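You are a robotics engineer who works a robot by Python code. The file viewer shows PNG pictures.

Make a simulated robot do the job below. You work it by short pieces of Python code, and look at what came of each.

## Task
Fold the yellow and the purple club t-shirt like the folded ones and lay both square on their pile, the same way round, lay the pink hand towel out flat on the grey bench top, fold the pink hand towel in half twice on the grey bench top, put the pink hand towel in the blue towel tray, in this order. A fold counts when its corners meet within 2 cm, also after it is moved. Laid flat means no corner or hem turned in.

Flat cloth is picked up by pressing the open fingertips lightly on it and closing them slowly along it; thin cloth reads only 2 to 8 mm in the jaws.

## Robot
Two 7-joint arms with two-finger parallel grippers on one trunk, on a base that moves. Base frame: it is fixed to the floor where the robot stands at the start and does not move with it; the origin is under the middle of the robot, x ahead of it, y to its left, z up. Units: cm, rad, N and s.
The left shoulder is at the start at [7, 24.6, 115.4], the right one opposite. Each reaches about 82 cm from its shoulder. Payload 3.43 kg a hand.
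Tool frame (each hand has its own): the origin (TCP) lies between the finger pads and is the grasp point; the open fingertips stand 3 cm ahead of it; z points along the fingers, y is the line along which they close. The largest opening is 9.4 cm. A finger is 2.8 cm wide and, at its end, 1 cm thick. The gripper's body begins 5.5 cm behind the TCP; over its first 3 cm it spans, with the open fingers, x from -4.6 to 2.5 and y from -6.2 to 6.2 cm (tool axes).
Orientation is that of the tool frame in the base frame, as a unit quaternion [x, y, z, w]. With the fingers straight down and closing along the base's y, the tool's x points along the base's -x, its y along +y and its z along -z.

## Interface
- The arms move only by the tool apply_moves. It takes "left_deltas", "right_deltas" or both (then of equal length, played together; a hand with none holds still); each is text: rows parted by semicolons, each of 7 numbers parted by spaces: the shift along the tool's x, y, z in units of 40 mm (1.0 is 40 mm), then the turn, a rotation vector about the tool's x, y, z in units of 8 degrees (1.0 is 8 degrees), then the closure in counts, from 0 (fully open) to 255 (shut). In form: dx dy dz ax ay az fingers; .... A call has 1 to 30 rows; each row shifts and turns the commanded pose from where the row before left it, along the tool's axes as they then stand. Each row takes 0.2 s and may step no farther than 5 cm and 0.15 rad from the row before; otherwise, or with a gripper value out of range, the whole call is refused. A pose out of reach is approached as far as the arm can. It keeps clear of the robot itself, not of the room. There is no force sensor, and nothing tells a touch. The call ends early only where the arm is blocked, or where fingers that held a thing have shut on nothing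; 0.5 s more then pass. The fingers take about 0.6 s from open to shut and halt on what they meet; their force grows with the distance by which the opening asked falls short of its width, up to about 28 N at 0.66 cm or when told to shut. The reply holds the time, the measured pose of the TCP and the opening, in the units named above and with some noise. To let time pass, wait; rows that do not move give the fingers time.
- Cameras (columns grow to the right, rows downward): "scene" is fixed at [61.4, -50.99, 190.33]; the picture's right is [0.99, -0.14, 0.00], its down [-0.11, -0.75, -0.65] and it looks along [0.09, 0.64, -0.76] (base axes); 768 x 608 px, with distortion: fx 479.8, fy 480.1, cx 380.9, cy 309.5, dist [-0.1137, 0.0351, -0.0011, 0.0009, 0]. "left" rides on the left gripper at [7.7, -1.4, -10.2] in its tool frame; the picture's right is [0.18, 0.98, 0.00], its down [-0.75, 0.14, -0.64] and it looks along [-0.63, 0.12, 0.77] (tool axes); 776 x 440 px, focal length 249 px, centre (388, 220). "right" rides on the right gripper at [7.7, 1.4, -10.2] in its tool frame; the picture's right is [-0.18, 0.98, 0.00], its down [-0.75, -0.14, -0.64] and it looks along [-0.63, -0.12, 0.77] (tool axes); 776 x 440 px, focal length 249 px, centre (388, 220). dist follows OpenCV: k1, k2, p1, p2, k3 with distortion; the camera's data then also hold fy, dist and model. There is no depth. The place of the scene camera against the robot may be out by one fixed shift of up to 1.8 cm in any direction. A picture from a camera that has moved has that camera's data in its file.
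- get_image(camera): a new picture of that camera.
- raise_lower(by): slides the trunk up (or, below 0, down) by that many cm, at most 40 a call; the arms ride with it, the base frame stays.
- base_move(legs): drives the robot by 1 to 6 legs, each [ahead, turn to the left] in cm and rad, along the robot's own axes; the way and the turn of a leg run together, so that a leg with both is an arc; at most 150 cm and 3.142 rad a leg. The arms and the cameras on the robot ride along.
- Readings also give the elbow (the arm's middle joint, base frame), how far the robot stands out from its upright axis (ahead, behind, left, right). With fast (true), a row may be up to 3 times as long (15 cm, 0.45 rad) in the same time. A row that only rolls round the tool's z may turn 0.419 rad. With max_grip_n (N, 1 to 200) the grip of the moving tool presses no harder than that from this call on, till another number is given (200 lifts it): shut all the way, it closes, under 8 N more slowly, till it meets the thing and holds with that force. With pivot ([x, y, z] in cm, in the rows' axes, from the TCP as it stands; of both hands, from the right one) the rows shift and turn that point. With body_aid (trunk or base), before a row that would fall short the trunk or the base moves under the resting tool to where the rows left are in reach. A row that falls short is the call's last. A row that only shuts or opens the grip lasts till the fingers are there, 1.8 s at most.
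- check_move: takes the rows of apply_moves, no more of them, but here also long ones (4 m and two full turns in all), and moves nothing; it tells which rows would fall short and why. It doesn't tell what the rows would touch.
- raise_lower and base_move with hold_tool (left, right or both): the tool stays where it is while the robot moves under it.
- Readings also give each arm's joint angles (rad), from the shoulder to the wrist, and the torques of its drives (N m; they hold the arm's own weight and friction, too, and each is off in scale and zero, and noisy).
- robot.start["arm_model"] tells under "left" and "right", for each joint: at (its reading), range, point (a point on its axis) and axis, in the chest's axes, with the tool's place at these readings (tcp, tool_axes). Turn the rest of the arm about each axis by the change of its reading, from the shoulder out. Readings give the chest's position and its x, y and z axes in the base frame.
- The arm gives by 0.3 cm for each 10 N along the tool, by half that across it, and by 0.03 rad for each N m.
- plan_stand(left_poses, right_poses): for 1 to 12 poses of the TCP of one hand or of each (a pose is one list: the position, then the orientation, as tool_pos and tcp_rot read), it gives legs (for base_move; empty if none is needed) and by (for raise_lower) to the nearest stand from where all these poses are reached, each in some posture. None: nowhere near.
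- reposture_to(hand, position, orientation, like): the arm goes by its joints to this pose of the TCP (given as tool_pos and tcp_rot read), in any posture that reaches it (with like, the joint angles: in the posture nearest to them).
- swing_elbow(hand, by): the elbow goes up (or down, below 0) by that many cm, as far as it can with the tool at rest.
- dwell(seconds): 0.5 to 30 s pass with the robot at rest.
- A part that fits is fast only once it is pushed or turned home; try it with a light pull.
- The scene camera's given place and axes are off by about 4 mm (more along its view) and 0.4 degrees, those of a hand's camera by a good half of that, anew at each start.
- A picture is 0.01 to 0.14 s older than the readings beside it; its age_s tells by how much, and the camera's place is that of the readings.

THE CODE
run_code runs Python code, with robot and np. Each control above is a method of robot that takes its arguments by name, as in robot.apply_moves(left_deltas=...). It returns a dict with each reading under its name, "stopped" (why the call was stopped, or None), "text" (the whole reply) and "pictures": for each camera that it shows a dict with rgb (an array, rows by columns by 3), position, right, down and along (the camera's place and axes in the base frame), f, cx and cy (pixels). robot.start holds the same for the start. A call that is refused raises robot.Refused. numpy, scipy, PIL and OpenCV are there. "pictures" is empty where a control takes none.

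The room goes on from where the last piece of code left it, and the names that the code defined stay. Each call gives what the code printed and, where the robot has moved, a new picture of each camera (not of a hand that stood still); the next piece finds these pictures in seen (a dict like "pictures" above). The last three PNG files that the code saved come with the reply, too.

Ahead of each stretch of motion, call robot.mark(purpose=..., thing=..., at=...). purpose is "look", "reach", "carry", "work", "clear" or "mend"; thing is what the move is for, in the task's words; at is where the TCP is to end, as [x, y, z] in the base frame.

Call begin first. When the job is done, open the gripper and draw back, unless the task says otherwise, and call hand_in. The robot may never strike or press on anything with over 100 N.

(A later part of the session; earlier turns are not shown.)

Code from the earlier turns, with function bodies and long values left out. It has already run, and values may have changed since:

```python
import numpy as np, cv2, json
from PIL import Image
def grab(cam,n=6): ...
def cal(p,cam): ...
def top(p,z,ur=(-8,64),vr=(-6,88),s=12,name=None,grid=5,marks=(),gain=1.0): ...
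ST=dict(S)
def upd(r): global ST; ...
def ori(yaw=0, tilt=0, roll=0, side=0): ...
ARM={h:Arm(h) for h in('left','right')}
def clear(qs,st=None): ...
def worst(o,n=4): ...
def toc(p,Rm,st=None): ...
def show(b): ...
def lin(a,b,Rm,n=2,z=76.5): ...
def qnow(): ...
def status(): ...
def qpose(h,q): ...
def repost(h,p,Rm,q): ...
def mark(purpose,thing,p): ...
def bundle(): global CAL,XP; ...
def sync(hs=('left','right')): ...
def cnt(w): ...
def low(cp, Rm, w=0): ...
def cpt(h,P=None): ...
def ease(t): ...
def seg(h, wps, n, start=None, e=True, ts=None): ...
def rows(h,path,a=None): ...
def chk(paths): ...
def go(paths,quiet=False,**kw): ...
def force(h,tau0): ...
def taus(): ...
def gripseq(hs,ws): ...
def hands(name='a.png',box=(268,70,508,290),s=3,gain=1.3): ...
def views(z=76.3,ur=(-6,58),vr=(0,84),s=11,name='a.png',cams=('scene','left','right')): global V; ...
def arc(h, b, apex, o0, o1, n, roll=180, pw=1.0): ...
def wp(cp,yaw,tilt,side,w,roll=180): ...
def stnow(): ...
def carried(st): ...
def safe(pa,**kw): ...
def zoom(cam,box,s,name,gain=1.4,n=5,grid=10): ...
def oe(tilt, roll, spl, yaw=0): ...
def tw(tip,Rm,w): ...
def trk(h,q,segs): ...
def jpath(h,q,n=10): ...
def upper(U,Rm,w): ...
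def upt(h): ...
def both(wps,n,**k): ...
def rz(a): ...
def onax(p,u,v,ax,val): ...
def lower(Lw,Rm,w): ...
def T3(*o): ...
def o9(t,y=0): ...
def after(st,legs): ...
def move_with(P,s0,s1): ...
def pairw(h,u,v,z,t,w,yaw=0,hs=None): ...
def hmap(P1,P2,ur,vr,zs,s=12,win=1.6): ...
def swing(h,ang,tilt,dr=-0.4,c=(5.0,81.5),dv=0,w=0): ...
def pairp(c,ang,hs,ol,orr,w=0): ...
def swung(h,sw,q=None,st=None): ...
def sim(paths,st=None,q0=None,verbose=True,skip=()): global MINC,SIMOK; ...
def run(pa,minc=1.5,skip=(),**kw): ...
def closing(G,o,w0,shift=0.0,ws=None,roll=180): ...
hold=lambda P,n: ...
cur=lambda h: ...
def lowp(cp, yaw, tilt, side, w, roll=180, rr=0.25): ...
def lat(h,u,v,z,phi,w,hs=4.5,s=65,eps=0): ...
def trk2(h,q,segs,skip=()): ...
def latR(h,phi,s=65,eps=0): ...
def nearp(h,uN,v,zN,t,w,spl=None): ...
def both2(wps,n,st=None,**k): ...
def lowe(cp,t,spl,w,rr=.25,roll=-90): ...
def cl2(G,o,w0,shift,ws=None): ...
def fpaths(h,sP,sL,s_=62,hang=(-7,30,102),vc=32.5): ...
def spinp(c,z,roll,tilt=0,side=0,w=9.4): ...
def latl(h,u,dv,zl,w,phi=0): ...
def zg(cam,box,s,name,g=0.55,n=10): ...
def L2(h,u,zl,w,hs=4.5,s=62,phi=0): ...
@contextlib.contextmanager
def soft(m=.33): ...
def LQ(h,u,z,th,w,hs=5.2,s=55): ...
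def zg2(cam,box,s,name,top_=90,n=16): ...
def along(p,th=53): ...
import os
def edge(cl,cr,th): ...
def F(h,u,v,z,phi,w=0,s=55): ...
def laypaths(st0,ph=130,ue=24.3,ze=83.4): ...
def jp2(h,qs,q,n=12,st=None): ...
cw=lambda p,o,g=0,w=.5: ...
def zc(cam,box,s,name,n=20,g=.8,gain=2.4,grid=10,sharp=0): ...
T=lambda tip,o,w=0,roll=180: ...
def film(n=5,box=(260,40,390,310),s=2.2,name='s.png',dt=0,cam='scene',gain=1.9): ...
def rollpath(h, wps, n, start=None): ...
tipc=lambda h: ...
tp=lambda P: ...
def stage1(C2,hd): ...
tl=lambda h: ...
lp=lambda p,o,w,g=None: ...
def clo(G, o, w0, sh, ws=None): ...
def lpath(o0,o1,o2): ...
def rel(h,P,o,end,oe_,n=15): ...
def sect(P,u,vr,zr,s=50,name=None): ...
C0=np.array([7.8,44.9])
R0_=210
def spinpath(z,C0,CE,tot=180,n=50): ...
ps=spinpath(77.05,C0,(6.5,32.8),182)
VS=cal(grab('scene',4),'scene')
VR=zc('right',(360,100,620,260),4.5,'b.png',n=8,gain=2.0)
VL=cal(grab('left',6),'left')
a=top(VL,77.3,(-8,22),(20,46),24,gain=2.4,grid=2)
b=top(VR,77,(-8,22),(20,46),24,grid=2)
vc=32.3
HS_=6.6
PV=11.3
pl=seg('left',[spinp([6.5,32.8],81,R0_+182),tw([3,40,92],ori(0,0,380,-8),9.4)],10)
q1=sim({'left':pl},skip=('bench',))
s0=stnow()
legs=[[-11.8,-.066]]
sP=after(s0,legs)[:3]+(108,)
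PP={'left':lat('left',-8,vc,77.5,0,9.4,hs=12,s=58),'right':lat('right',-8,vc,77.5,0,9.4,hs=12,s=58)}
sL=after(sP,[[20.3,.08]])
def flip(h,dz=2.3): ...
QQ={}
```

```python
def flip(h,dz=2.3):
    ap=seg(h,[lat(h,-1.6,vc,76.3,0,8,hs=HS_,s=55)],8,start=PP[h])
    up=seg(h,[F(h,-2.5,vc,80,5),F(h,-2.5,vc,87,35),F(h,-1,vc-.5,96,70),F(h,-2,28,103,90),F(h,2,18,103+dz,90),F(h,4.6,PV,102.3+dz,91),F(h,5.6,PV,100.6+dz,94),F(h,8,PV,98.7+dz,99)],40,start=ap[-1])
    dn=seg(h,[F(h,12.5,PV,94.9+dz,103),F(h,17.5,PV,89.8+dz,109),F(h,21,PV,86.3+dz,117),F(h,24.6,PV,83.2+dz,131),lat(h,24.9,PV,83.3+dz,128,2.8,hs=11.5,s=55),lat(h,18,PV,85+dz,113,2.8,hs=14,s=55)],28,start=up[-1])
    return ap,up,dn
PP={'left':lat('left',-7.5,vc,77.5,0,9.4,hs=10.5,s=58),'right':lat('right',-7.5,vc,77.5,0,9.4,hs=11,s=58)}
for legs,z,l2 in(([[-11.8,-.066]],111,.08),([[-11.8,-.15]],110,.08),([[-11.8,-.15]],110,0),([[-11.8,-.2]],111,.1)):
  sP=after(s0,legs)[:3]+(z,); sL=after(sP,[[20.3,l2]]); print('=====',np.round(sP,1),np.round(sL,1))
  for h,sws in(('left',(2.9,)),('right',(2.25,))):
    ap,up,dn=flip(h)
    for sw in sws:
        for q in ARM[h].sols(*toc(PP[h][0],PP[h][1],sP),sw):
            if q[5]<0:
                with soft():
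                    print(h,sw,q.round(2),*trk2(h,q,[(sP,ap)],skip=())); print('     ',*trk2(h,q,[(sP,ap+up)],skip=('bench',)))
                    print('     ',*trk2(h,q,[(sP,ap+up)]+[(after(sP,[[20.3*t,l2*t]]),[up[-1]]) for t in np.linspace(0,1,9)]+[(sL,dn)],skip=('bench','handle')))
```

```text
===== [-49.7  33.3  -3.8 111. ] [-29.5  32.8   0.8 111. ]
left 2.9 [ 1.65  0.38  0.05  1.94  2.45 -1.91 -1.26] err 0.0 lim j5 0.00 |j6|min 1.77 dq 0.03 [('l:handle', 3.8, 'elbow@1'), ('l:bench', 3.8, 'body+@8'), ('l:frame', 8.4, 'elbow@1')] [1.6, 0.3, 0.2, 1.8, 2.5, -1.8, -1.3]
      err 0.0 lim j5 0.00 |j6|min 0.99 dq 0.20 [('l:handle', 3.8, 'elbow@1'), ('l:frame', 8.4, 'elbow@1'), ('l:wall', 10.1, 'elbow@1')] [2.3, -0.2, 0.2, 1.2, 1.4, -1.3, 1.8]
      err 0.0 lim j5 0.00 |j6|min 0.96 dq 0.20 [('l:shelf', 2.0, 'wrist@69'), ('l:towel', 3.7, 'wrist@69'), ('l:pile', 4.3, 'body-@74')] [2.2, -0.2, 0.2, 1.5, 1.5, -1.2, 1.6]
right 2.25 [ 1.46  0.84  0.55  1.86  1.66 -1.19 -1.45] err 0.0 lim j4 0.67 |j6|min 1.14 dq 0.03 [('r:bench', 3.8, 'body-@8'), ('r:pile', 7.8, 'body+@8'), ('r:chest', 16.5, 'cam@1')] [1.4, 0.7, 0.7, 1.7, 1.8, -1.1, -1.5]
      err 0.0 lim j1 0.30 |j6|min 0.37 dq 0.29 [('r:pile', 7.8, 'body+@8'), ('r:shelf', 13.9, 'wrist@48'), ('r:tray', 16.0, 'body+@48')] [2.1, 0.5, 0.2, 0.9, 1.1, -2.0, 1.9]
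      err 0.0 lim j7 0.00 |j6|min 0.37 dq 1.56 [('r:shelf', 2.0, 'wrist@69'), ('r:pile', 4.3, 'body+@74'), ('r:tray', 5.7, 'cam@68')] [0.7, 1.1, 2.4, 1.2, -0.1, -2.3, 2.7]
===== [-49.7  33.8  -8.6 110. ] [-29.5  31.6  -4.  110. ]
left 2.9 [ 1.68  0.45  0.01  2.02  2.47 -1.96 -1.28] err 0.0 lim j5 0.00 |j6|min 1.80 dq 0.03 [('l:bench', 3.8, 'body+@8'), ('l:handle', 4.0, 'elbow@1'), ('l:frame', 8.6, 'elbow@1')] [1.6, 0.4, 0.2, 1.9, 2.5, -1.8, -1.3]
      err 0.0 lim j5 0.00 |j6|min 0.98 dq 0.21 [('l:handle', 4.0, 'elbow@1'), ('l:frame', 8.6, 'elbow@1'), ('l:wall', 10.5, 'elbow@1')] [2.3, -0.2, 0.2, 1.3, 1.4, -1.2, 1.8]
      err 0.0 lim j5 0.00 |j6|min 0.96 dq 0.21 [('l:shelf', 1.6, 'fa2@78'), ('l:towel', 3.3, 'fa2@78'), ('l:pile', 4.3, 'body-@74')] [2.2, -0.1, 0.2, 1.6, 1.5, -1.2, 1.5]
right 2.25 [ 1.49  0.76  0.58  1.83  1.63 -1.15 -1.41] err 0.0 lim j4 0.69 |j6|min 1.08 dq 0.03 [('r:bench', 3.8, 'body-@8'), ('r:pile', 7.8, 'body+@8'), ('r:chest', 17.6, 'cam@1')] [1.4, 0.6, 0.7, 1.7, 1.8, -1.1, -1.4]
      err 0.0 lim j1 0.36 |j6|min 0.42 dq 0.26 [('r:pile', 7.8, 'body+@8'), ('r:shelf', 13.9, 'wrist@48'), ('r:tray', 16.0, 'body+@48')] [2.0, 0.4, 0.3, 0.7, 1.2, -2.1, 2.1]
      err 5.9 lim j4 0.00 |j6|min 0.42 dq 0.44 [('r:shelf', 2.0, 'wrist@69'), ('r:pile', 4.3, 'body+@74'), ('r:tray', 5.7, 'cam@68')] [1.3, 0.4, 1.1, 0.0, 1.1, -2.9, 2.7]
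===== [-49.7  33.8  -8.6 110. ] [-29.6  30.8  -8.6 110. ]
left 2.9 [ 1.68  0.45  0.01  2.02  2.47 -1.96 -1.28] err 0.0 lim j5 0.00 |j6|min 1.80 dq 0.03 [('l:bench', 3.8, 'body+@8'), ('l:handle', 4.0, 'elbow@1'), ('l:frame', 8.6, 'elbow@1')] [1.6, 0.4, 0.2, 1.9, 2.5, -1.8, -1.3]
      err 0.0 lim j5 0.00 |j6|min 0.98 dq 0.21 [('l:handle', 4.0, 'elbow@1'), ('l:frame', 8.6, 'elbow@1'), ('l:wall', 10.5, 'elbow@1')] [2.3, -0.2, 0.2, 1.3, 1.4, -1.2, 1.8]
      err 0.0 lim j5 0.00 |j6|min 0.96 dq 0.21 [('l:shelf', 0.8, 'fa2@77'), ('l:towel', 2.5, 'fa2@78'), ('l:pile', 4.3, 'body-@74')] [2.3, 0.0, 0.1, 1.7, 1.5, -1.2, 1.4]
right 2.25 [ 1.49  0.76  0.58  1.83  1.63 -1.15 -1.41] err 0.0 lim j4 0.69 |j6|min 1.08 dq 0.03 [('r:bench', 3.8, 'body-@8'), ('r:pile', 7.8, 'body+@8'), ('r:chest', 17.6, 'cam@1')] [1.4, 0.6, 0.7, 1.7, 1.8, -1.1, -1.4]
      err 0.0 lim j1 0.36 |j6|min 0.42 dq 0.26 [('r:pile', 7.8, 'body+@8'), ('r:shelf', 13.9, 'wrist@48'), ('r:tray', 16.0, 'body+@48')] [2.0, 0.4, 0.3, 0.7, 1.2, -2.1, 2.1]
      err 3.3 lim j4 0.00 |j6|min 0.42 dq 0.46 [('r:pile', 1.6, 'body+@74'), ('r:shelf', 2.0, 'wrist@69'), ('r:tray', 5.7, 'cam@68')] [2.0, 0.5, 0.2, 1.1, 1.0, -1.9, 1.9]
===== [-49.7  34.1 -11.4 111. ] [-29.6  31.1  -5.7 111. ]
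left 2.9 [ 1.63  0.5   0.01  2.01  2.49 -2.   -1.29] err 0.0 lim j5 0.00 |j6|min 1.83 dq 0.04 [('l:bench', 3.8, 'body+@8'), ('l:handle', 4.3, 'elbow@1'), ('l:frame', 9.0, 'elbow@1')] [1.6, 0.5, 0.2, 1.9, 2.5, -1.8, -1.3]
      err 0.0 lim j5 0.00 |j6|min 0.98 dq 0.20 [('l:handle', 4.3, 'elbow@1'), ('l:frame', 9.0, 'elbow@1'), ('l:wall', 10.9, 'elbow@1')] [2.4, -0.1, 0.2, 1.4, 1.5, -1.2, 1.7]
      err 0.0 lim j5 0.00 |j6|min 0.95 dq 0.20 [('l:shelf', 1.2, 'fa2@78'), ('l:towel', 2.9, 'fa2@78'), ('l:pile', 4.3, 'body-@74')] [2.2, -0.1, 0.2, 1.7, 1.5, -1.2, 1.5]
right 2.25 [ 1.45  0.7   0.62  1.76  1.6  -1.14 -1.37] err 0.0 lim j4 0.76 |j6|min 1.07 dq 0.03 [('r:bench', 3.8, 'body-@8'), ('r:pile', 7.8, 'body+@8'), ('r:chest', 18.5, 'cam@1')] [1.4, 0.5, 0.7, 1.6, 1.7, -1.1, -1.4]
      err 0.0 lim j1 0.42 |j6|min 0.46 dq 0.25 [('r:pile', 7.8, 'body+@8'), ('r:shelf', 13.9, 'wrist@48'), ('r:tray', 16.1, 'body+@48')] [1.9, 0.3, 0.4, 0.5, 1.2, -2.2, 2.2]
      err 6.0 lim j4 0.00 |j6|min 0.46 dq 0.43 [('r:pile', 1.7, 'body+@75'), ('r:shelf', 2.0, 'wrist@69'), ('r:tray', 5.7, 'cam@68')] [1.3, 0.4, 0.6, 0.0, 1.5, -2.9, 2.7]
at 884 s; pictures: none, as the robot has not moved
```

```python
mark('clear','purple club t-shirt',pl[-1][0])
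run({'left':pl},skip=('bench',),quiet=True)
mark('reach','purple club t-shirt',[-3,40,76])
upd(robot.base_move(legs=[[-11.8,-.066]])); upd(robot.raise_lower(by=-6.8)); upd(robot.dwell(seconds=0.5)); sync(); status()
VS=cal(grab('scene',4),'scene'); top(VS,77,(-12,36),(10,60),16,'a.png',gain=1.5)
QQ={}
for h,sws in(('left',(3.0,3.1)),('right',(2.1,2.25))):
  for sw in sws:
    for q in ARM[h].sols(*toc(PP[h][0],PP[h][1]),sw):
        if q[5]<0: print(h,sw,q.round(2)); jpath(h,q); QQ[h,sw]=q
```

```text
sim 10 err {'left': 0} lim {'left': (0.3, 2)} step {'left': [2.3, 0.04]} dq {'left': 0.07} 
    [('arms', 6.3, 'wrist/box@2'), ('l:pile', 7.0, 'body-@0'), ('l:frame', 8.9, 'elbow@9'), ('l:wall', 10.8, 'elbow@9'), ('l:handle', 13.8, 'sh@9')] 
    {'left': [2.43, 0.33, 0.66, 2.08, -0.61, -0.83, 0.9]}
t 891.4 stopped None chest [-49.8  33.4 108.4] -3.8
  left tip [-8.56 37.66 85.27] z [-0.01 -0.14 -0.99] grip 9.21 q [ 2.44  0.33  0.65  2.08 -0.61 -0.82  0.9 ] sw 2.63 elb [-21.  64. 128.]
  right tip [-3.91 17.15 88.14] z [ 0.35  0.24 -0.91] grip 5.87 q [0.95 0.95 2.21 2.23 0.61 1.78 2.08] sw 1.26 elb [-30. -15.  99.]
   [('l:wall', 12.4, 'elbow'), ('l:frame', 13.2, 'elbow'), ('arms', 13.7, 'body-/box'), ('l:handle', 14.3, 'ua1'), ('r:pile', 15.8, 'body-')]
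left 3.0 [ 1.75  0.29 -0.02  2.03  2.57 -2.01 -1.19]
jpath [('l:handle', 5.8, 'elbow@1.0'), ('l:bench', 9.2, 'body+@1.0'), ('l:frame', 10.4, 'elbow@1.0'), ('l:wall', 12.2, 'elbow@1.0')] [[-22.0, 40.0, 82.0], [-26.0, 36.0, 86.0], [-17.0, 34.0, 85.0]]
left 3.1 [ 1.74  0.2  -0.06  2.03  2.69 -2.12 -1.1 ]
jpath [('l:handle', 8.1, 'elbow@1.0'), ('l:bench', 9.2, 'body+@1.0'), ('l:frame', 12.2, 'elbow@0.5'), ('l:wall', 12.4, 'elbow@0.0')] [[-23.0, 40.0, 82.0], [-26.0, 36.0, 86.0], [-17.0, 34.0, 85.0]]
right 2.1 [ 1.46  0.97  0.66  1.94  1.52 -1.03 -1.46]
jpath [('r:bench', 5.6, 'body+@0.7'), ('r:pile', 7.2, 'body+@0.6'), ('arms', 7.8, 'body-/body-@0.3'), ('r:chest', 15.8, 'cam@1.0')] [[-3.0, 25.0, 83.0], [-4.0, 29.0, 79.0], [-6.0, 28.0, 77.0]]
right 2.25 [ 1.57  0.86  0.5   1.94  1.68 -1.17 -1.46]
jpath [('arms', 6.0, 'f-/f-@0.4'), ('r:bench', 6.2, 'body+@0.7'), ('r:pile', 8.4, 'body+@0.6'), ('r:chest', 15.8, 'cam@1.0')] [[-4.0, 27.0, 83.0], [-6.0, 32.0, 79.0], [-7.0, 30.0, 77.0]]
at 891 s; pictures: scene, right, left, a.png
```

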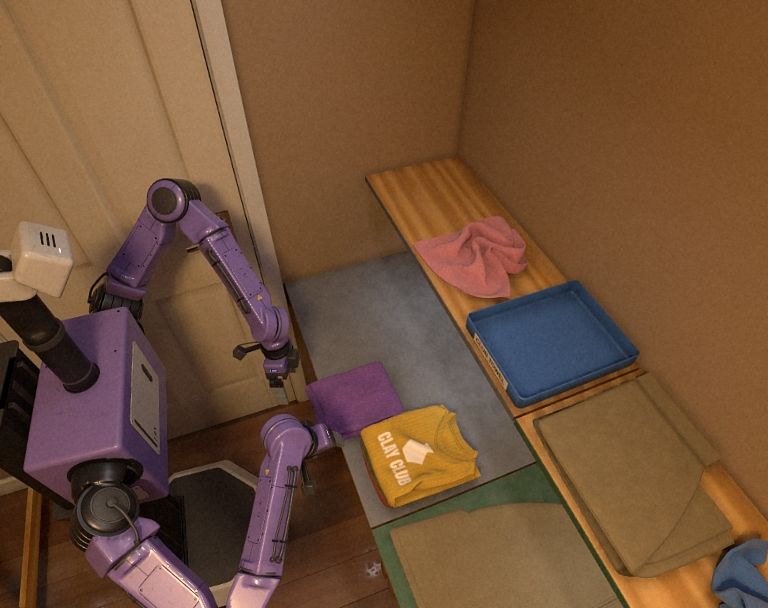

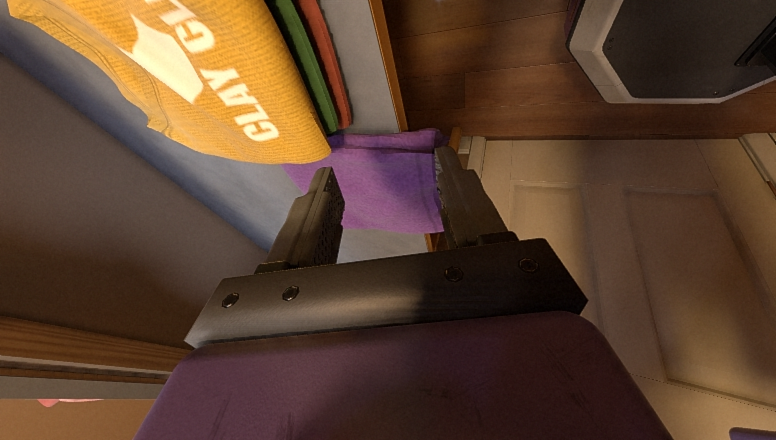

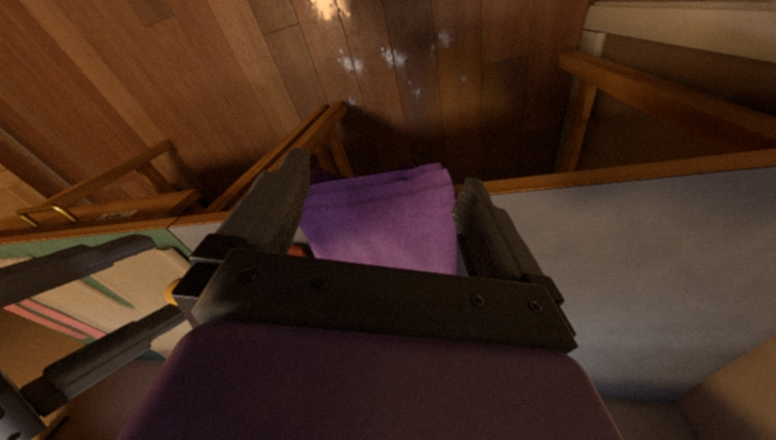

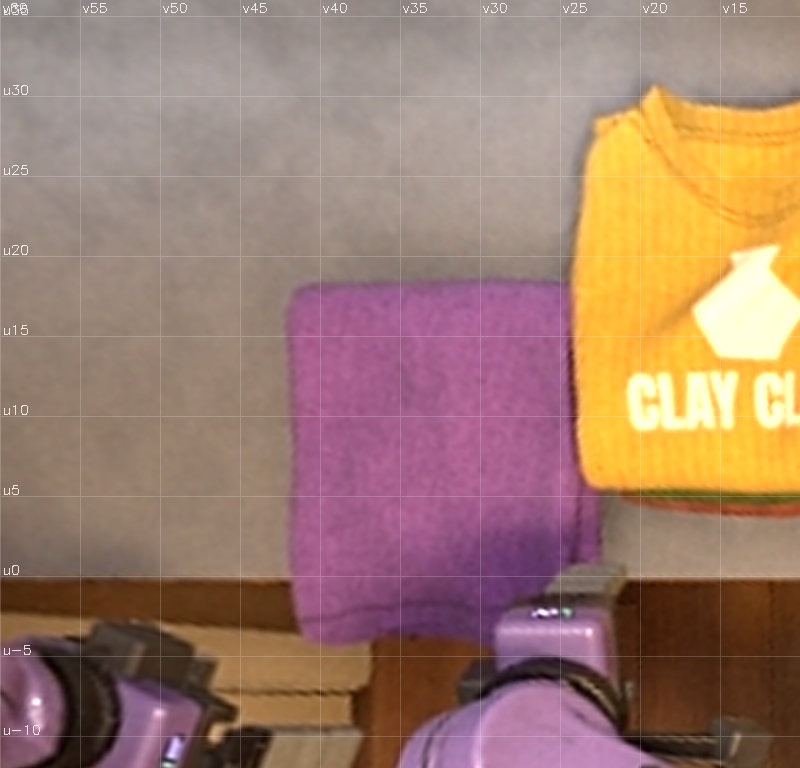

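```python
def tipclear(h,q,w,box,n=20):
    q0=qnow()[h]; m=(99,)
    for t in np.linspace(0,1,n+1):
        p,Rm=qpose(h,q0*(1-t)+q*t)
        for y in(-1,1):
            for z in(3,0,-3,-5.5):
                for x in(-1.4,1.4):
                    P=p+Rm@np.array([x,y*(w/2+.6),z]); d=np.linalg.norm(np.maximum(0,np.maximum(np.array(box[0])-P,P-np.array(box[1]))))
                    m=min(m,(round(float(d),1),round(float(t),2),P.round(0).tolist()))
    return m
SB=([-5.5,22.5,72.5],[19,42,79])
for u,z,hs,s_ in((-12,81,10,60),(-13,80,12,58),(-11,81,13,58),(-10,83,12,58)):
    P=lat('right',u,vc,z,0,9.4,hs=hs,s=s_)
    for sw in(2.1,2.25):
        for q in ARM['right'].sols(*toc(P[0],P[1]),sw):
            if q[5]<0: print(u,z,hs,sw,q.round(2),tipclear('right',q,5.9,SB))
print(tipclear('left',QQ['left',3.0],9.4,SB))
```

```text
-12 81 10 2.1 [ 1.63  1.05  0.5   2.15  1.52 -1.   -1.56] (0.2, 0.4, [-6.0, 26.0, 79.0])
-12 81 10 2.25 [ 1.73  0.92  0.36  2.15  1.67 -1.14 -1.56] (1.3, 0.4, [-5.0, 29.0, 80.0])
-13 80 12 2.1 [ 1.61  1.11  0.47  2.14  1.48 -1.03 -1.55] (0.0, 0.45, [-6.0, 25.0, 77.0])
-13 80 12 2.25 [ 1.71  0.98  0.32  2.14  1.63 -1.17 -1.56] (0.3, 0.45, [-5.0, 29.0, 79.0])
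-11 81 13 2.1 [ 1.68  1.12  0.45  2.12  1.45 -1.01 -1.48] (0.0, 0.35, [-5.0, 23.0, 79.0])
-11 81 13 2.25 [ 1.78  0.99  0.31  2.12  1.61 -1.15 -1.48] (0.6, 0.45, [-6.0, 28.0, 78.0])
-10 83 12 2.1 [ 1.77  1.09  0.42  2.16  1.51 -0.98 -1.5 ] (0.0, 0.5, [-5.0, 26.0, 79.0])
-10 83 12 2.25 [ 1.86  0.96  0.29  2.16  1.67 -1.13 -1.49] (1.1, 0.45, [-7.0, 29.0, 79.0])
(1.8, 1.0, [-6.0, 44.0, 72.0])
at 891 s; pictures: none, as the robot has not moved
```

```python
for u,z,hs,s_ in((-14,85,10,60),(-16,83,11,58),(-13,87,11,58),(-17,84,12,55)):
    P=lat('right',u,vc,z,0,9.4,hs=hs,s=s_)
    for sw in(2.2,2.35):
        for q in ARM['right'].sols(*toc(P[0],P[1]),sw):
            if q[5]<0: print(u,z,hs,sw,q.round(2),tipclear('right',q,5.9,SB)); jpath('right',q)
for u,z,hs,s_ in((-10,78,10,60),(-11,79,10,58)):
    P=lat('left',u,vc,z,0,9.4,hs=hs,s=s_)
    for sw in(3.0,):
        for q in ARM['left'].sols(*toc(P[0],P[1]),sw):
            if q[5]<0: print(u,z,hs,sw,q.round(2),tipclear('left',q,9.4,SB)); jpath('left',q)
```

```text
-14 85 10 2.2 [ 1.94  1.01  0.22  2.31  1.64 -1.06 -1.6 ] (2.5, 0.35, [-6.0, 27.0, 81.0])
jpath [('arms', 5.5, 'f-/f-@0.3'), ('r:chest', 9.5, 'cam@1.0'), ('r:pile', 12.5, 'cam@0.3'), ('r:bench', 12.5, 'body+@0.5')] [[-6.0, 27.0, 84.0], [-12.0, 32.0, 82.0], [-14.0, 30.0, 82.0]]
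-14 85 10 2.35 [ 1.98  0.87  0.15  2.31  1.78 -1.22 -1.58] (3.2, 0.3, [-7.0, 28.0, 82.0])
jpath [('arms', 3.5, 'f-/f-@0.3'), ('r:chest', 9.5, 'cam@1.0'), ('r:pile', 12.7, 'cam@0.3'), ('r:bench', 13.5, 'body+@0.5')] [[-7.0, 29.0, 84.0], [-14.0, 35.0, 82.0], [-16.0, 32.0, 83.0]]
-16 83 11 2.2 [ 1.85  1.05  0.21  2.31  1.62 -1.11 -1.66] (1.4, 0.35, [-6.0, 27.0, 80.0])
jpath [('arms', 6.2, 'f-/f-@0.3'), ('r:chest', 7.4, 'cam@1.0'), ('r:pile', 11.7, 'cam@0.3'), ('r:bench', 12.1, 'body+@0.5')] [[-7.0, 27.0, 83.0], [-12.0, 31.0, 80.0], [-15.0, 29.0, 81.0]]
-16 83 11 2.35 [ 1.89  0.91  0.13  2.31  1.76 -1.26 -1.64] (2.4, 0.3, [-7.0, 28.0, 81.0])
jpath [('arms', 4.3, 'f-/f-@0.3'), ('r:chest', 7.4, 'cam@1.0'), ('r:pile', 12.0, 'cam@0.3'), ('r:bench', 13.2, 'body+@0.5')] [[-8.0, 29.0, 83.0], [-14.0, 34.0, 81.0], [-17.0, 31.0, 81.0]]
-13 87 11 2.2 [ 2.08  1.03  0.14  2.35  1.67 -1.05 -1.58] (3.1, 0.35, [-6.0, 27.0, 82.0])
jpath [('arms', 5.5, 'f-/f-@0.3'), ('r:chest', 10.3, 'cam@1.0'), ('r:pile', 13.1, 'cam@0.3'), ('r:bench', 13.2, 'body+@0.5')] [[-6.0, 27.0, 84.0], [-12.0, 31.0, 82.0], [-14.0, 29.0, 83.0]]
-13 87 11 2.35 [ 2.1   0.88  0.08  2.35  1.81 -1.21 -1.55] (3.7, 0.3, [-7.0, 28.0, 82.0])
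jpath [('arms', 3.5, 'f-/f-@0.3'), ('r:chest', 10.3, 'cam@1.0'), ('r:pile', 13.3, 'cam@0.2'), ('r:bench', 14.1, 'body+@0.5')] [[-8.0, 29.0, 85.0], [-14.0, 34.0, 83.0], [-15.0, 31.0, 84.0]]
-17 84 12 2.2 [ 1.94  1.1   0.09  2.37  1.65 -1.13 -1.7 ] (1.8, 0.3, [-7.0, 25.0, 81.0])
jpath [('r:chest', 6.2, 'cam@1.0'), ('arms', 6.5, 'f-/f-@0.3'), ('r:pile', 12.0, 'cam@0.3'), ('r:bench', 12.9, 'body+@0.5')] [[-7.0, 26.0, 83.0], [-13.0, 31.0, 80.0], [-17.0, 28.0, 81.0]]
-17 84 12 2.35 [ 1.96  0.95  0.04  2.37  1.79 -1.29 -1.68] (2.8, 0.25, [-7.0, 26.0, 81.0])
jpath [('arms', 4.6, 'f-/f-@0.3'), ('r:chest', 6.2, 'cam@1.0'), ('r:pile', 12.4, 'cam@0.3'), ('r:bench', 13.9, 'body+@0.4')] [[-8.0, 29.0, 83.0], [-16.0, 33.0, 81.0], [-18.0, 30.0, 81.0]]
-10 78 10 3.0 [ 1.75  0.3  -0.03  2.09  2.53 -2.02 -1.24] (3.4, 1.0, [-9.0, 43.0, 73.0])
jpath [('l:handle', 5.6, 'elbow@1.0'), ('l:frame', 10.2, 'elbow@1.0'), ('l:bench', 10.6, 'wrist@0.7'), ('l:chest', 11.1, 'cam@0.9')] [[-23.0, 40.0, 82.0], [-27.0, 36.0, 86.0], [-19.0, 34.0, 86.0]]
-11 79 10 3.0 [ 1.77  0.29 -0.03  2.16  2.59 -2.06 -1.26] (4.4, 1.0, [-10.0, 43.0, 74.0])
jpath [('l:handle', 5.9, 'elbow@1.0'), ('l:chest', 9.8, 'cam@0.9'), ('l:frame', 10.3, 'elbow@1.0'), ('l:bench', 11.7, 'wrist@0.6')] [[-24.0, 40.0, 82.0], [-28.0, 36.0, 87.0], [-20.0, 34.0, 87.0]]
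at 891 s; pictures: none, as the robot has not moved
```

```python
PP={'left':lat('left',-10,vc,78,0,9.4,hs=10,s=60),'right':lat('right',-13,vc,86.5,0,9.4,hs=11,s=58)}
QQ={h:[q for q in ARM[h].sols(*toc(PP[h][0],PP[h][1]),sw) if q[5]<0][0] for h,sw in(('left',3.0),('right',2.27))}
mark('reach','purple club t-shirt',PP['left'][0])
repost('left',PP['left'][0],PP['left'][1],QQ['left']); sync(['left']); status()
if jpath('right',QQ['right'])>3:
    mark('reach','purple club t-shirt',PP['right'][0]); repost('right',PP['right'][0],PP['right'][1],QQ['right']); sync(['right']); status()
VL=cal(grab('left',4),'left'); VR=cal(grab('right',4),'right')
```

```text
t 895.2 stopped None chest [-49.8  33.4 108.3] -3.8
  left tip [-10.06  42.34  77.96] z [ 0.5  -0.86 -0.  ] grip 9.21 q [ 1.76  0.37  0.    2.09  2.43 -1.92 -1.31] sw 2.92 elb [-13.  66. 110.]
  right tip [-3.9  17.15 88.14] z [ 0.35  0.23 -0.91] grip 5.87 q [0.96 0.95 2.21 2.23 0.61 1.79 2.08] sw 1.26 elb [-30. -15.  99.]
   [('l:handle', 3.6, 'elbow'), ('l:frame', 8.3, 'elbow'), ('l:wall', 9.9, 'elbow'), ('l:chest', 11.2, 'cam'), ('l:bench', 11.4, 'body+')]
jpath [('r:chest', 10.3, 'cam@1.0'), ('r:pile', 13.0, 'cam@0.3'), ('r:bench', 13.3, 'body+@0.5'), ('arms', 16.0, 'f-/f-@0.5')] [[-7.0, 28.0, 84.0], [-12.0, 33.0, 82.0], [-14.0, 30.0, 83.0]]
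t 899.4 stopped None chest [-49.8  33.4 108.4] -3.8
  left tip [-10.05  42.3   77.98] z [ 0.5  -0.86 -0.  ] grip 9.21 q [ 1.75  0.37  0.01  2.09  2.43 -1.92 -1.31] sw 2.92 elb [-13.  66. 110.]
  right tip [-13.    21.3   86.52] z [ 0.53  0.85 -0.  ] grip 5.87 q [ 2.07  0.95  0.11  2.35  1.75 -1.14 -1.58] sw 2.28 elb [-30. -16. 114.]
   [('l:handle', 3.6, 'elbow'), ('l:frame', 8.3, 'elbow'), ('l:wall', 10.0, 'elbow'), ('r:chest', 10.2, 'cam'), ('l:chest', 11.2, 'cam')]
at 899 s; pictures: scene, right, left
```

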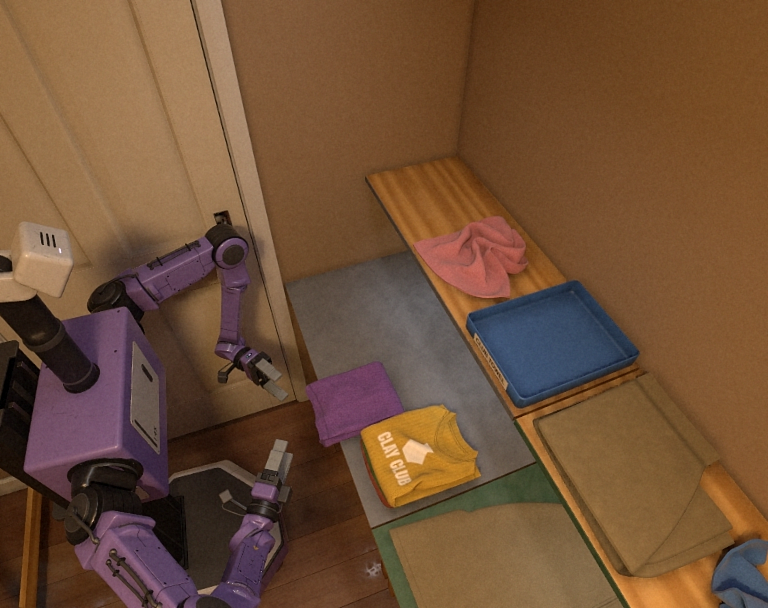

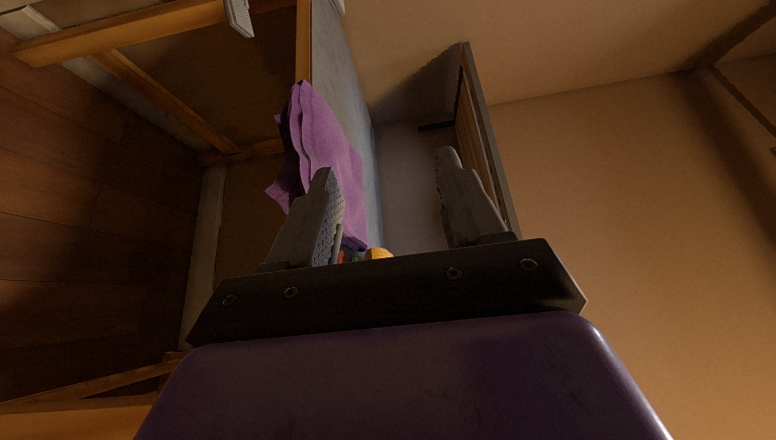

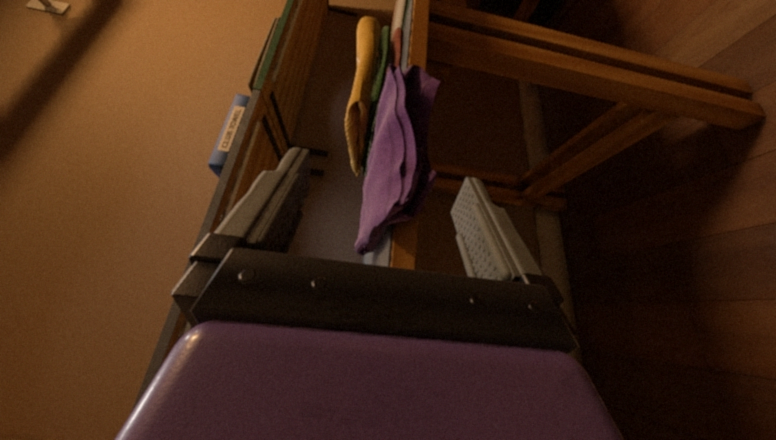

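```python
VL=zc('left',(340,50,460,270),5,'a.png',n=14,gain=2.6); VR=zc('right',(250,65,370,235),6,'b.png',n=14,gain=2.6)
Image.fromarray(np.hstack([np.array(Image.open('a.png'))[:1020],np.array(Image.open('b.png'))[:1020]])).save('a.png'); os.remove('b.png')
VS=zc('scene',(295,355,410,455),8,'c.png',n=10,gain=1.8)
pa={'left':seg('left',[lat('left',-6.5,vc,76.8,0,9.0,hs=10.5,s=56)],12),'right':seg('right',[lat('right',-6.5,vc,76.8,0,9.0,hs=11,s=56)],12)}
with soft(): q1=sim(pa)
pb={h:seg(h,[lat(h,-1.6,vc,76.4,0,8,hs=HS_,s=55)],8,start=pa[h][-1]) for h in ARM}
with soft(): q2=sim(pb,None,q1)
```

```text
sim 12 err {'left': 0, 'right': 0.01} lim {'left': (0.06, 5), 'right': (0.18, 4)} step {'left': [0.4, 0.007], 'right': [1.3, 0.004]} dq {'left': 0.01, 'right': 0.05} 
    [('l:handle', 3.1, 'elbow@11'), ('l:frame', 8.0, 'elbow@11'), ('l:bench', 8.5, 'body+@11'), ('r:bench', 8.5, 'body-@11'), ('l:wall', 9.7, 'elbow@11')] 
    {'left': [1.72, 0.39, 0.05, 2.0, 2.48, -1.88, -1.27], 'right': [1.6, 0.77, 0.44, 1.91, 1.83, -1.27, -1.46]}
sim 8 err {'left': 0.01, 'right': 0.01} lim {'left': (0.0, 5), 'right': (0.6, 5)} step {'left': [1.0, 0.003], 'right': [1.1, 0.003]} dq {'left': 0.02, 'right': 0.02} 
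    [('l:handle', 3.3, 'elbow@0'), ('l:bench', 3.8, 'body+@7'), ('r:bench', 3.8, 'body-@7'), ('r:pile', 7.8, 'body+@7'), ('l:frame', 8.2, 'elbow@0')] 
    {'left': [1.71, 0.31, 0.16, 1.88, 2.53, -1.75, -1.27], 'right': [1.53, 0.62, 0.57, 1.78, 1.94, -1.2, -1.48]}
at 899 s; pictures: a.png, c.png
```

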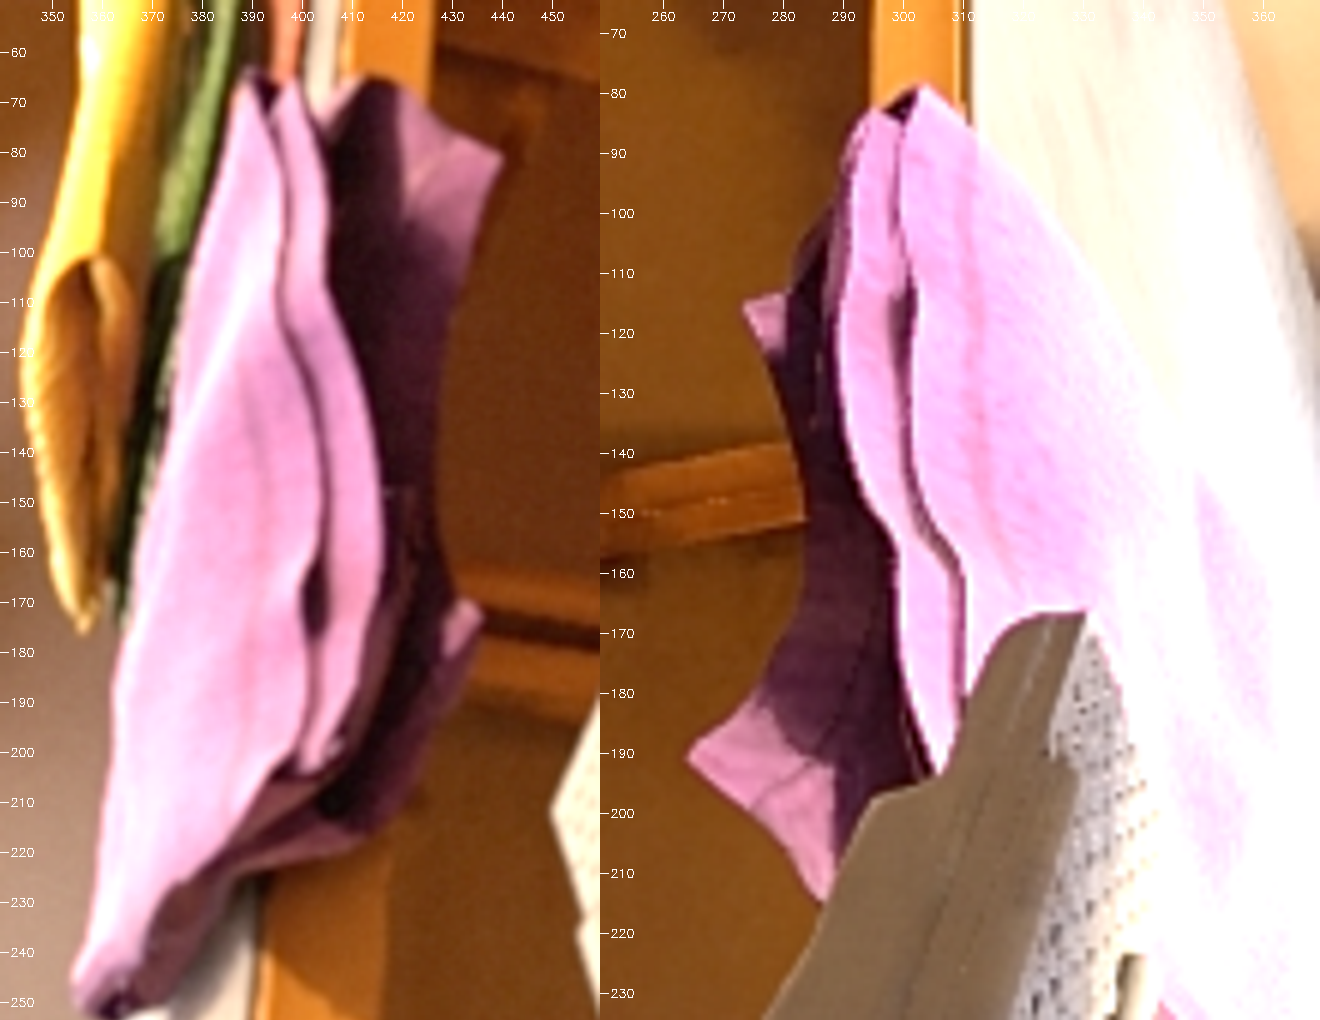

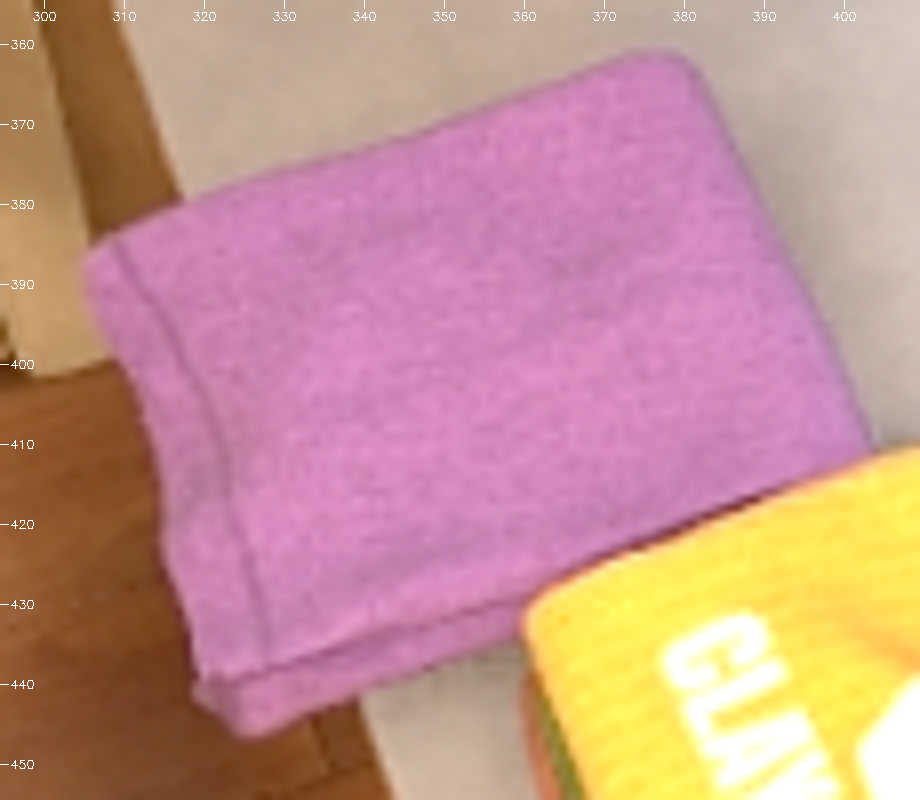

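```python
print('hem L',T3((VL,399,203),(VR,303,79)),T3((VL,399,203),(VS,305,387)))
print('hem L inner',T3((VL,403,204),(VR,296,83)))
print('neck L',T3((VL,436,172),(VR,273,115)))
print('neck R',T3((VL,440,81),(VR,264,191)))
print('collar seam R',T3((VL,424,84),(VR,276,200)),T3((VL,426,72),(VR,276,200)))
print('hem R',T3((VL,391,65),(VS,320,439)))
print('sh R',T3((VL,414,65),(VS,324,446)))
print('sh L',[onax(VL,414,215,1,v).round(1) for v in(40.5,41,41.5)])
```

```text
hem L (array([-4.1, 40.8, 76.4]), [0.31, 0.31]) (array([-4.1, 41. , 76.3]), [0.28, 0.28])
hem L inner (array([-3.9, 40.6, 75.7]), [0.01, 0.01])
neck L (array([-3.6, 36.7, 72.7]), [0.0, 0.0])
neck R (array([-4.7, 26.1, 72.9]), [0.03, 0.03])
collar seam R (array([-3.6, 25.4, 74. ]), [0.39, 0.39]) (array([-4.5, 24.9, 74.3]), [0.15, 0.15])
hem R (array([-4.3, 24.4, 78.2]), [0.3, 0.3])
sh R (array([-3.9, 23.3, 75.6]), [0.17, 0.17])
sh L [array([-1.4, 40.5, 74.1]), array([-2.6, 41. , 74.4]), array([-3.8, 41.5, 74.7])]
at 899 s; pictures: none, as the robot has not moved
```

```python
vc=32.2
pa={'left':seg('left',[lat('left',-5.6,vc,76.5,0,9.0,hs=11,s=56),lat('left',-1.65,vc,76.2,0,8,hs=HS_,s=55)],18,ts=[0,.6,1]),
    'right':seg('right',[lat('right',-5.6,vc,76.9,0,9.0,hs=11.5,s=56),lat('right',-1.65,vc,76.6,0,8,hs=HS_,s=55)],18,ts=[0,.6,1])}
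mark('reach','purple club t-shirt',pa['right'][-1][0])
run(pa,minc=1.5)
VL=zc('left',(290,0,490,270),3.6,'a.png',n=8,gain=2.4); VR=zc('right',(280,0,480,270),3.6,'b.png',n=8,gain=2.4)
Image.fromarray(np.hstack([np.array(Image.open('a.png')),np.array(Image.open('b.png'))])).save('a.png'); os.remove('b.png')
VS=cal(grab('scene',4),'scene'); top(VS,77,(-12,24),(15,50),22,'c.png',gain=1.5)
```

```text
sim 18 err {'left': 0.01, 'right': 0.01} lim {'left': (0.31, 5), 'right': (0.19, 4)} step {'left': [1.0, 0.008], 'right': [1.5, 0.004]} dq {'left': 0.02, 'right': 0.06} 
    [('l:handle', 3.0, 'elbow@7'), ('l:bench', 3.8, 'body+@17'), ('r:bench', 3.8, 'body-@17'), ('r:pile', 7.8, 'body+@17'), ('l:frame', 7.9, 'elbow@6')] 
    {'left': [1.7, 0.3, 0.15, 1.87, 2.55, -1.77, -1.26], 'right': [1.53, 0.63, 0.57, 1.79, 1.93, -1.2, -1.48]}
err {'left': ([0.04, -0.09, 0.05], 0.003), 'right': ([-0.02, 0.04, -0.05], 0.01)}
t 903.6 stopped None chest [-49.8  33.4 108.2] -3.8
  left tip [-1.61 38.7  76.26] z [ 0.57 -0.82  0.  ] grip 7.99 q [ 1.7   0.33  0.18  1.88  2.51 -1.73 -1.29] sw 2.79 elb [-13.  64. 109.]
  right tip [-1.69 25.65 76.57] z [0.57 0.82 0.01] grip 7.97 q [ 1.53  0.63  0.57  1.78  1.92 -1.2  -1.47] sw 2.3 elb [-21.  -9. 105.]
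   [('l:bench', 3.8, 'body+'), ('r:bench', 3.8, 'body-'), ('l:handle', 4.9, 'elbow'), ('r:pile', 7.8, 'body-'), ('l:frame', 9.8, 'elbow')]
at 904 s; pictures: scene, right, left, a.png, c.png
```

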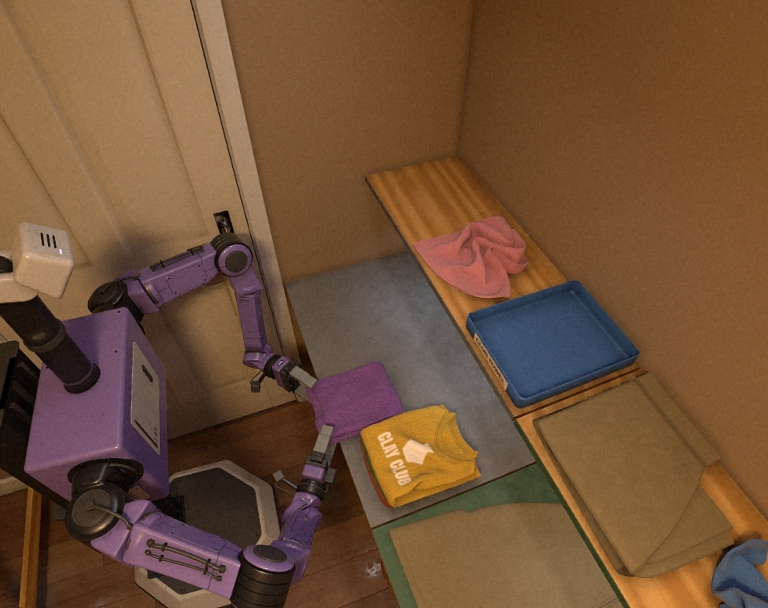

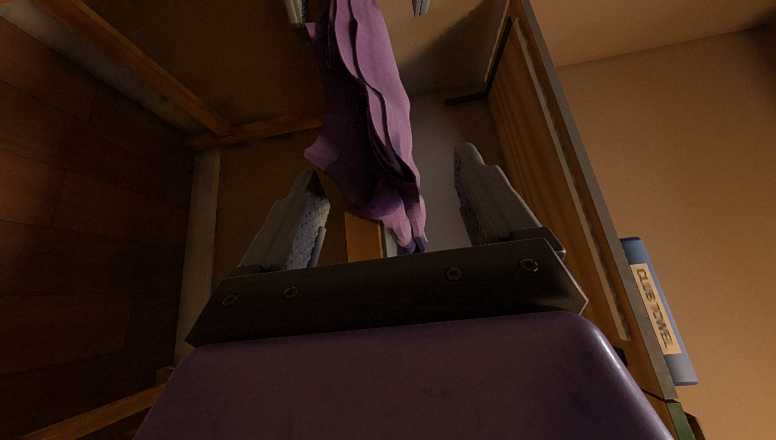

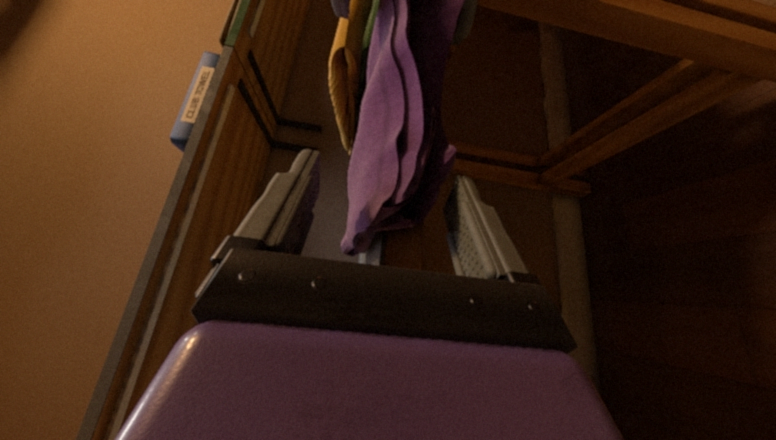

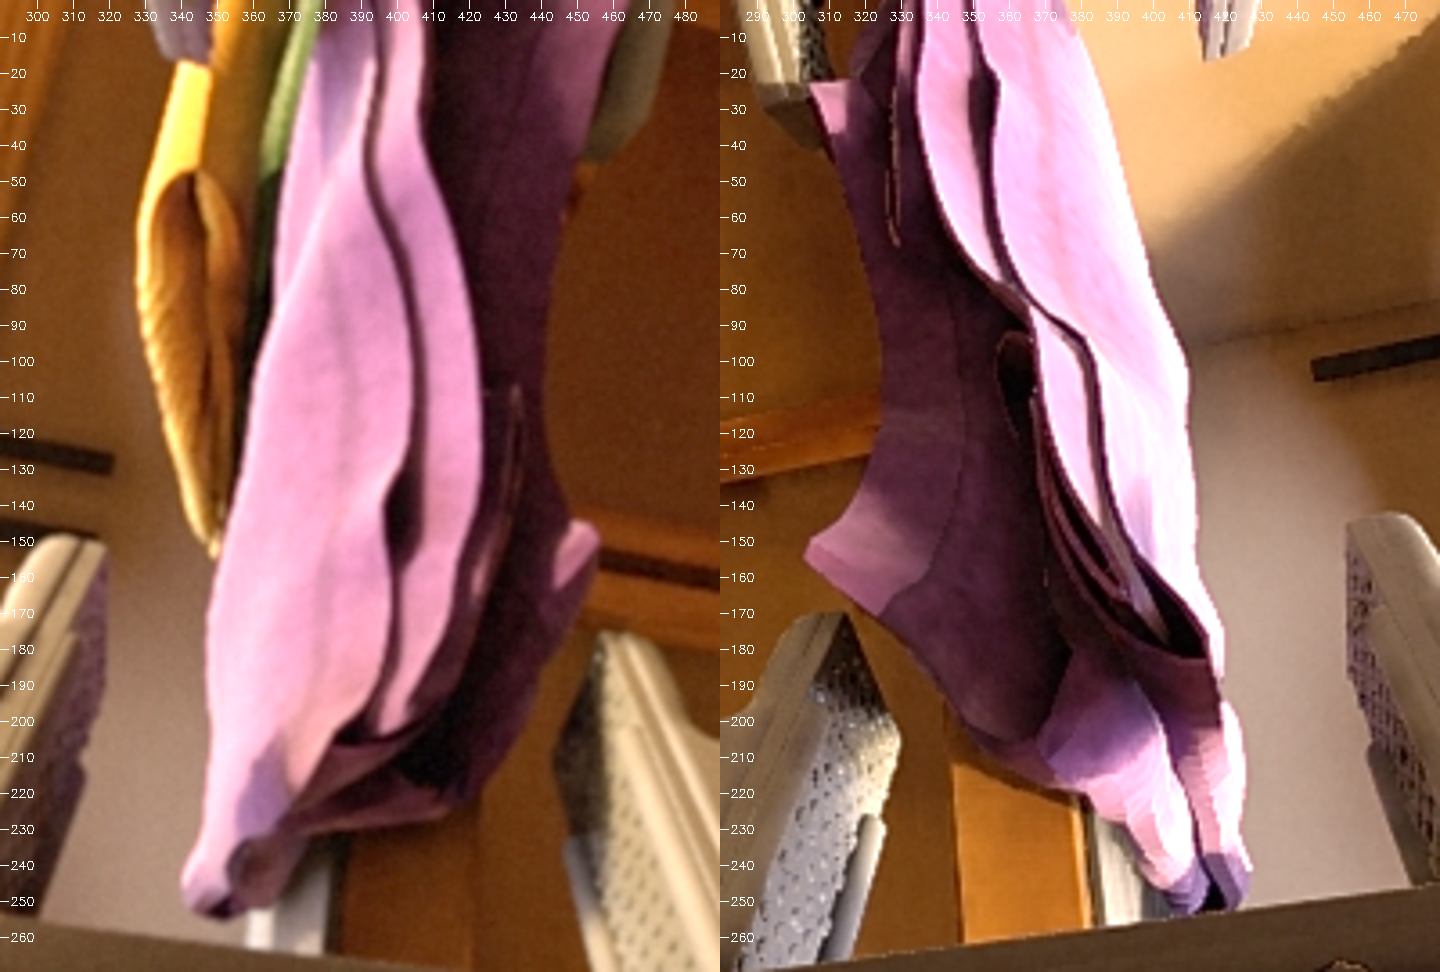

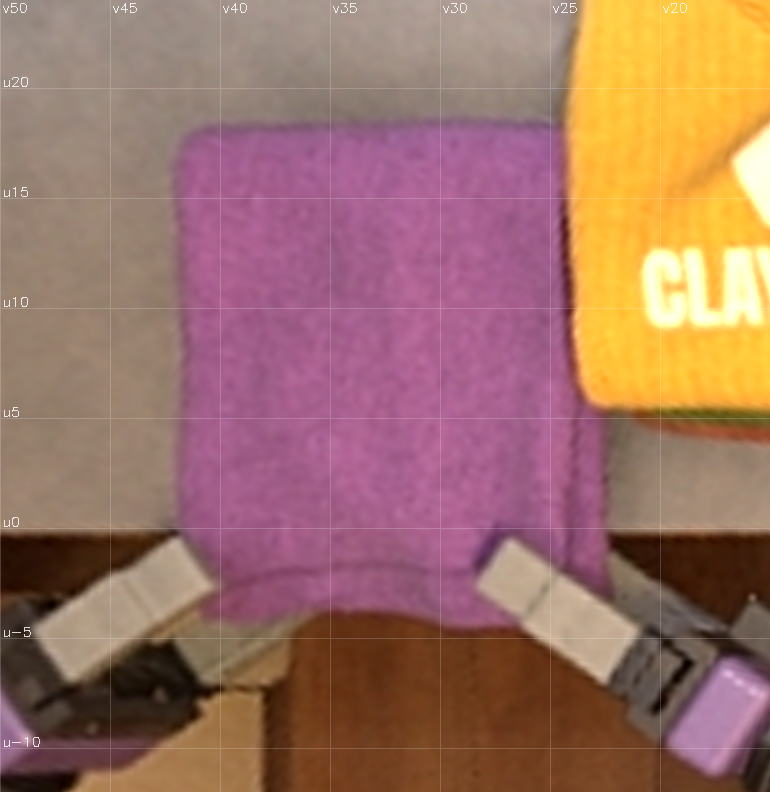

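```python
pc={h:seg(h,[lat(h,-1.65,vc,76.3,0,4.0,hs=HS_,s=55),lat(h,-1.65,vc,76.3,0,1.1,hs=HS_,s=55)],10,ts=[0,.45,1],e=False) for h in ARM}
for h in ARM: pc[h]+=[(*pc[h][-1][:2],0)]*2
mark('reach','purple club t-shirt',pc['right'][-1][0])
run(pc,minc=1.5,quiet=True); print('grips',ST['left_grip_width'],ST['right_grip_width'])
VL=zc('left',(310,0,470,270),3.6,'a.png',n=6,gain=2.4); VR=zc('right',(300,0,460,270),3.6,'b.png',n=6,gain=2.4)
Image.fromarray(np.hstack([np.array(Image.open('a.png')),np.array(Image.open('b.png'))])).save('a.png'); os.remove('b.png')
up={h:seg(h,[F(h,-2.6,vc+.6,80,6),F(h,-2.8,vc+1,87,35),F(h,-1.5,vc+.5,96,70),F(h,-2,29,103.5,90)],26) for h in ARM}
with soft(): qU=sim(up)
```

```text
sim 12 err {'left': 0, 'right': 0.01} lim {'left': (0.35, 5), 'right': (0.72, 4)} step {'left': [0, 0], 'right': [0.1, 0]} dq {'left': 0, 'right': 0.01} 
    [('l:bench', 3.8, 'body+@3'), ('r:bench', 3.8, 'body-@3'), ('l:handle', 4.8, 'elbow@0'), ('r:pile', 7.8, 'body+@3'), ('l:frame', 9.8, 'elbow@3')] 
    {'left': [1.7, 0.33, 0.18, 1.88, 2.51, -1.73, -1.29], 'right': [1.53, 0.63, 0.57, 1.78, 1.93, -1.19, -1.48]}
grips 0.83 0.71
sim 26 err {'left': 0, 'right': 0.01} lim {'left': (0.03, 5), 'right': (0.25, 1)} step {'left': [1.4, 0.088], 'right': [1.4, 0.088]} dq {'left': 0.21, 'right': 0.33} 
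    [('l:bench', 4.1, 'body+@0'), ('r:bench', 4.1, 'body-@0'), ('l:handle', 4.8, 'elbow@0'), ('r:pile', 8.0, 'body+@0'), ('l:frame', 9.2, 'elbow@3')] 
    {'left': [2.83, 0.05, 0.06, 1.95, 1.42, -1.28, 1.4], 'right': [2.72, 0.29, 0.16, 1.81, 1.09, -1.29, 1.51]}
at 908 s; pictures: scene, right, left, a.png
```

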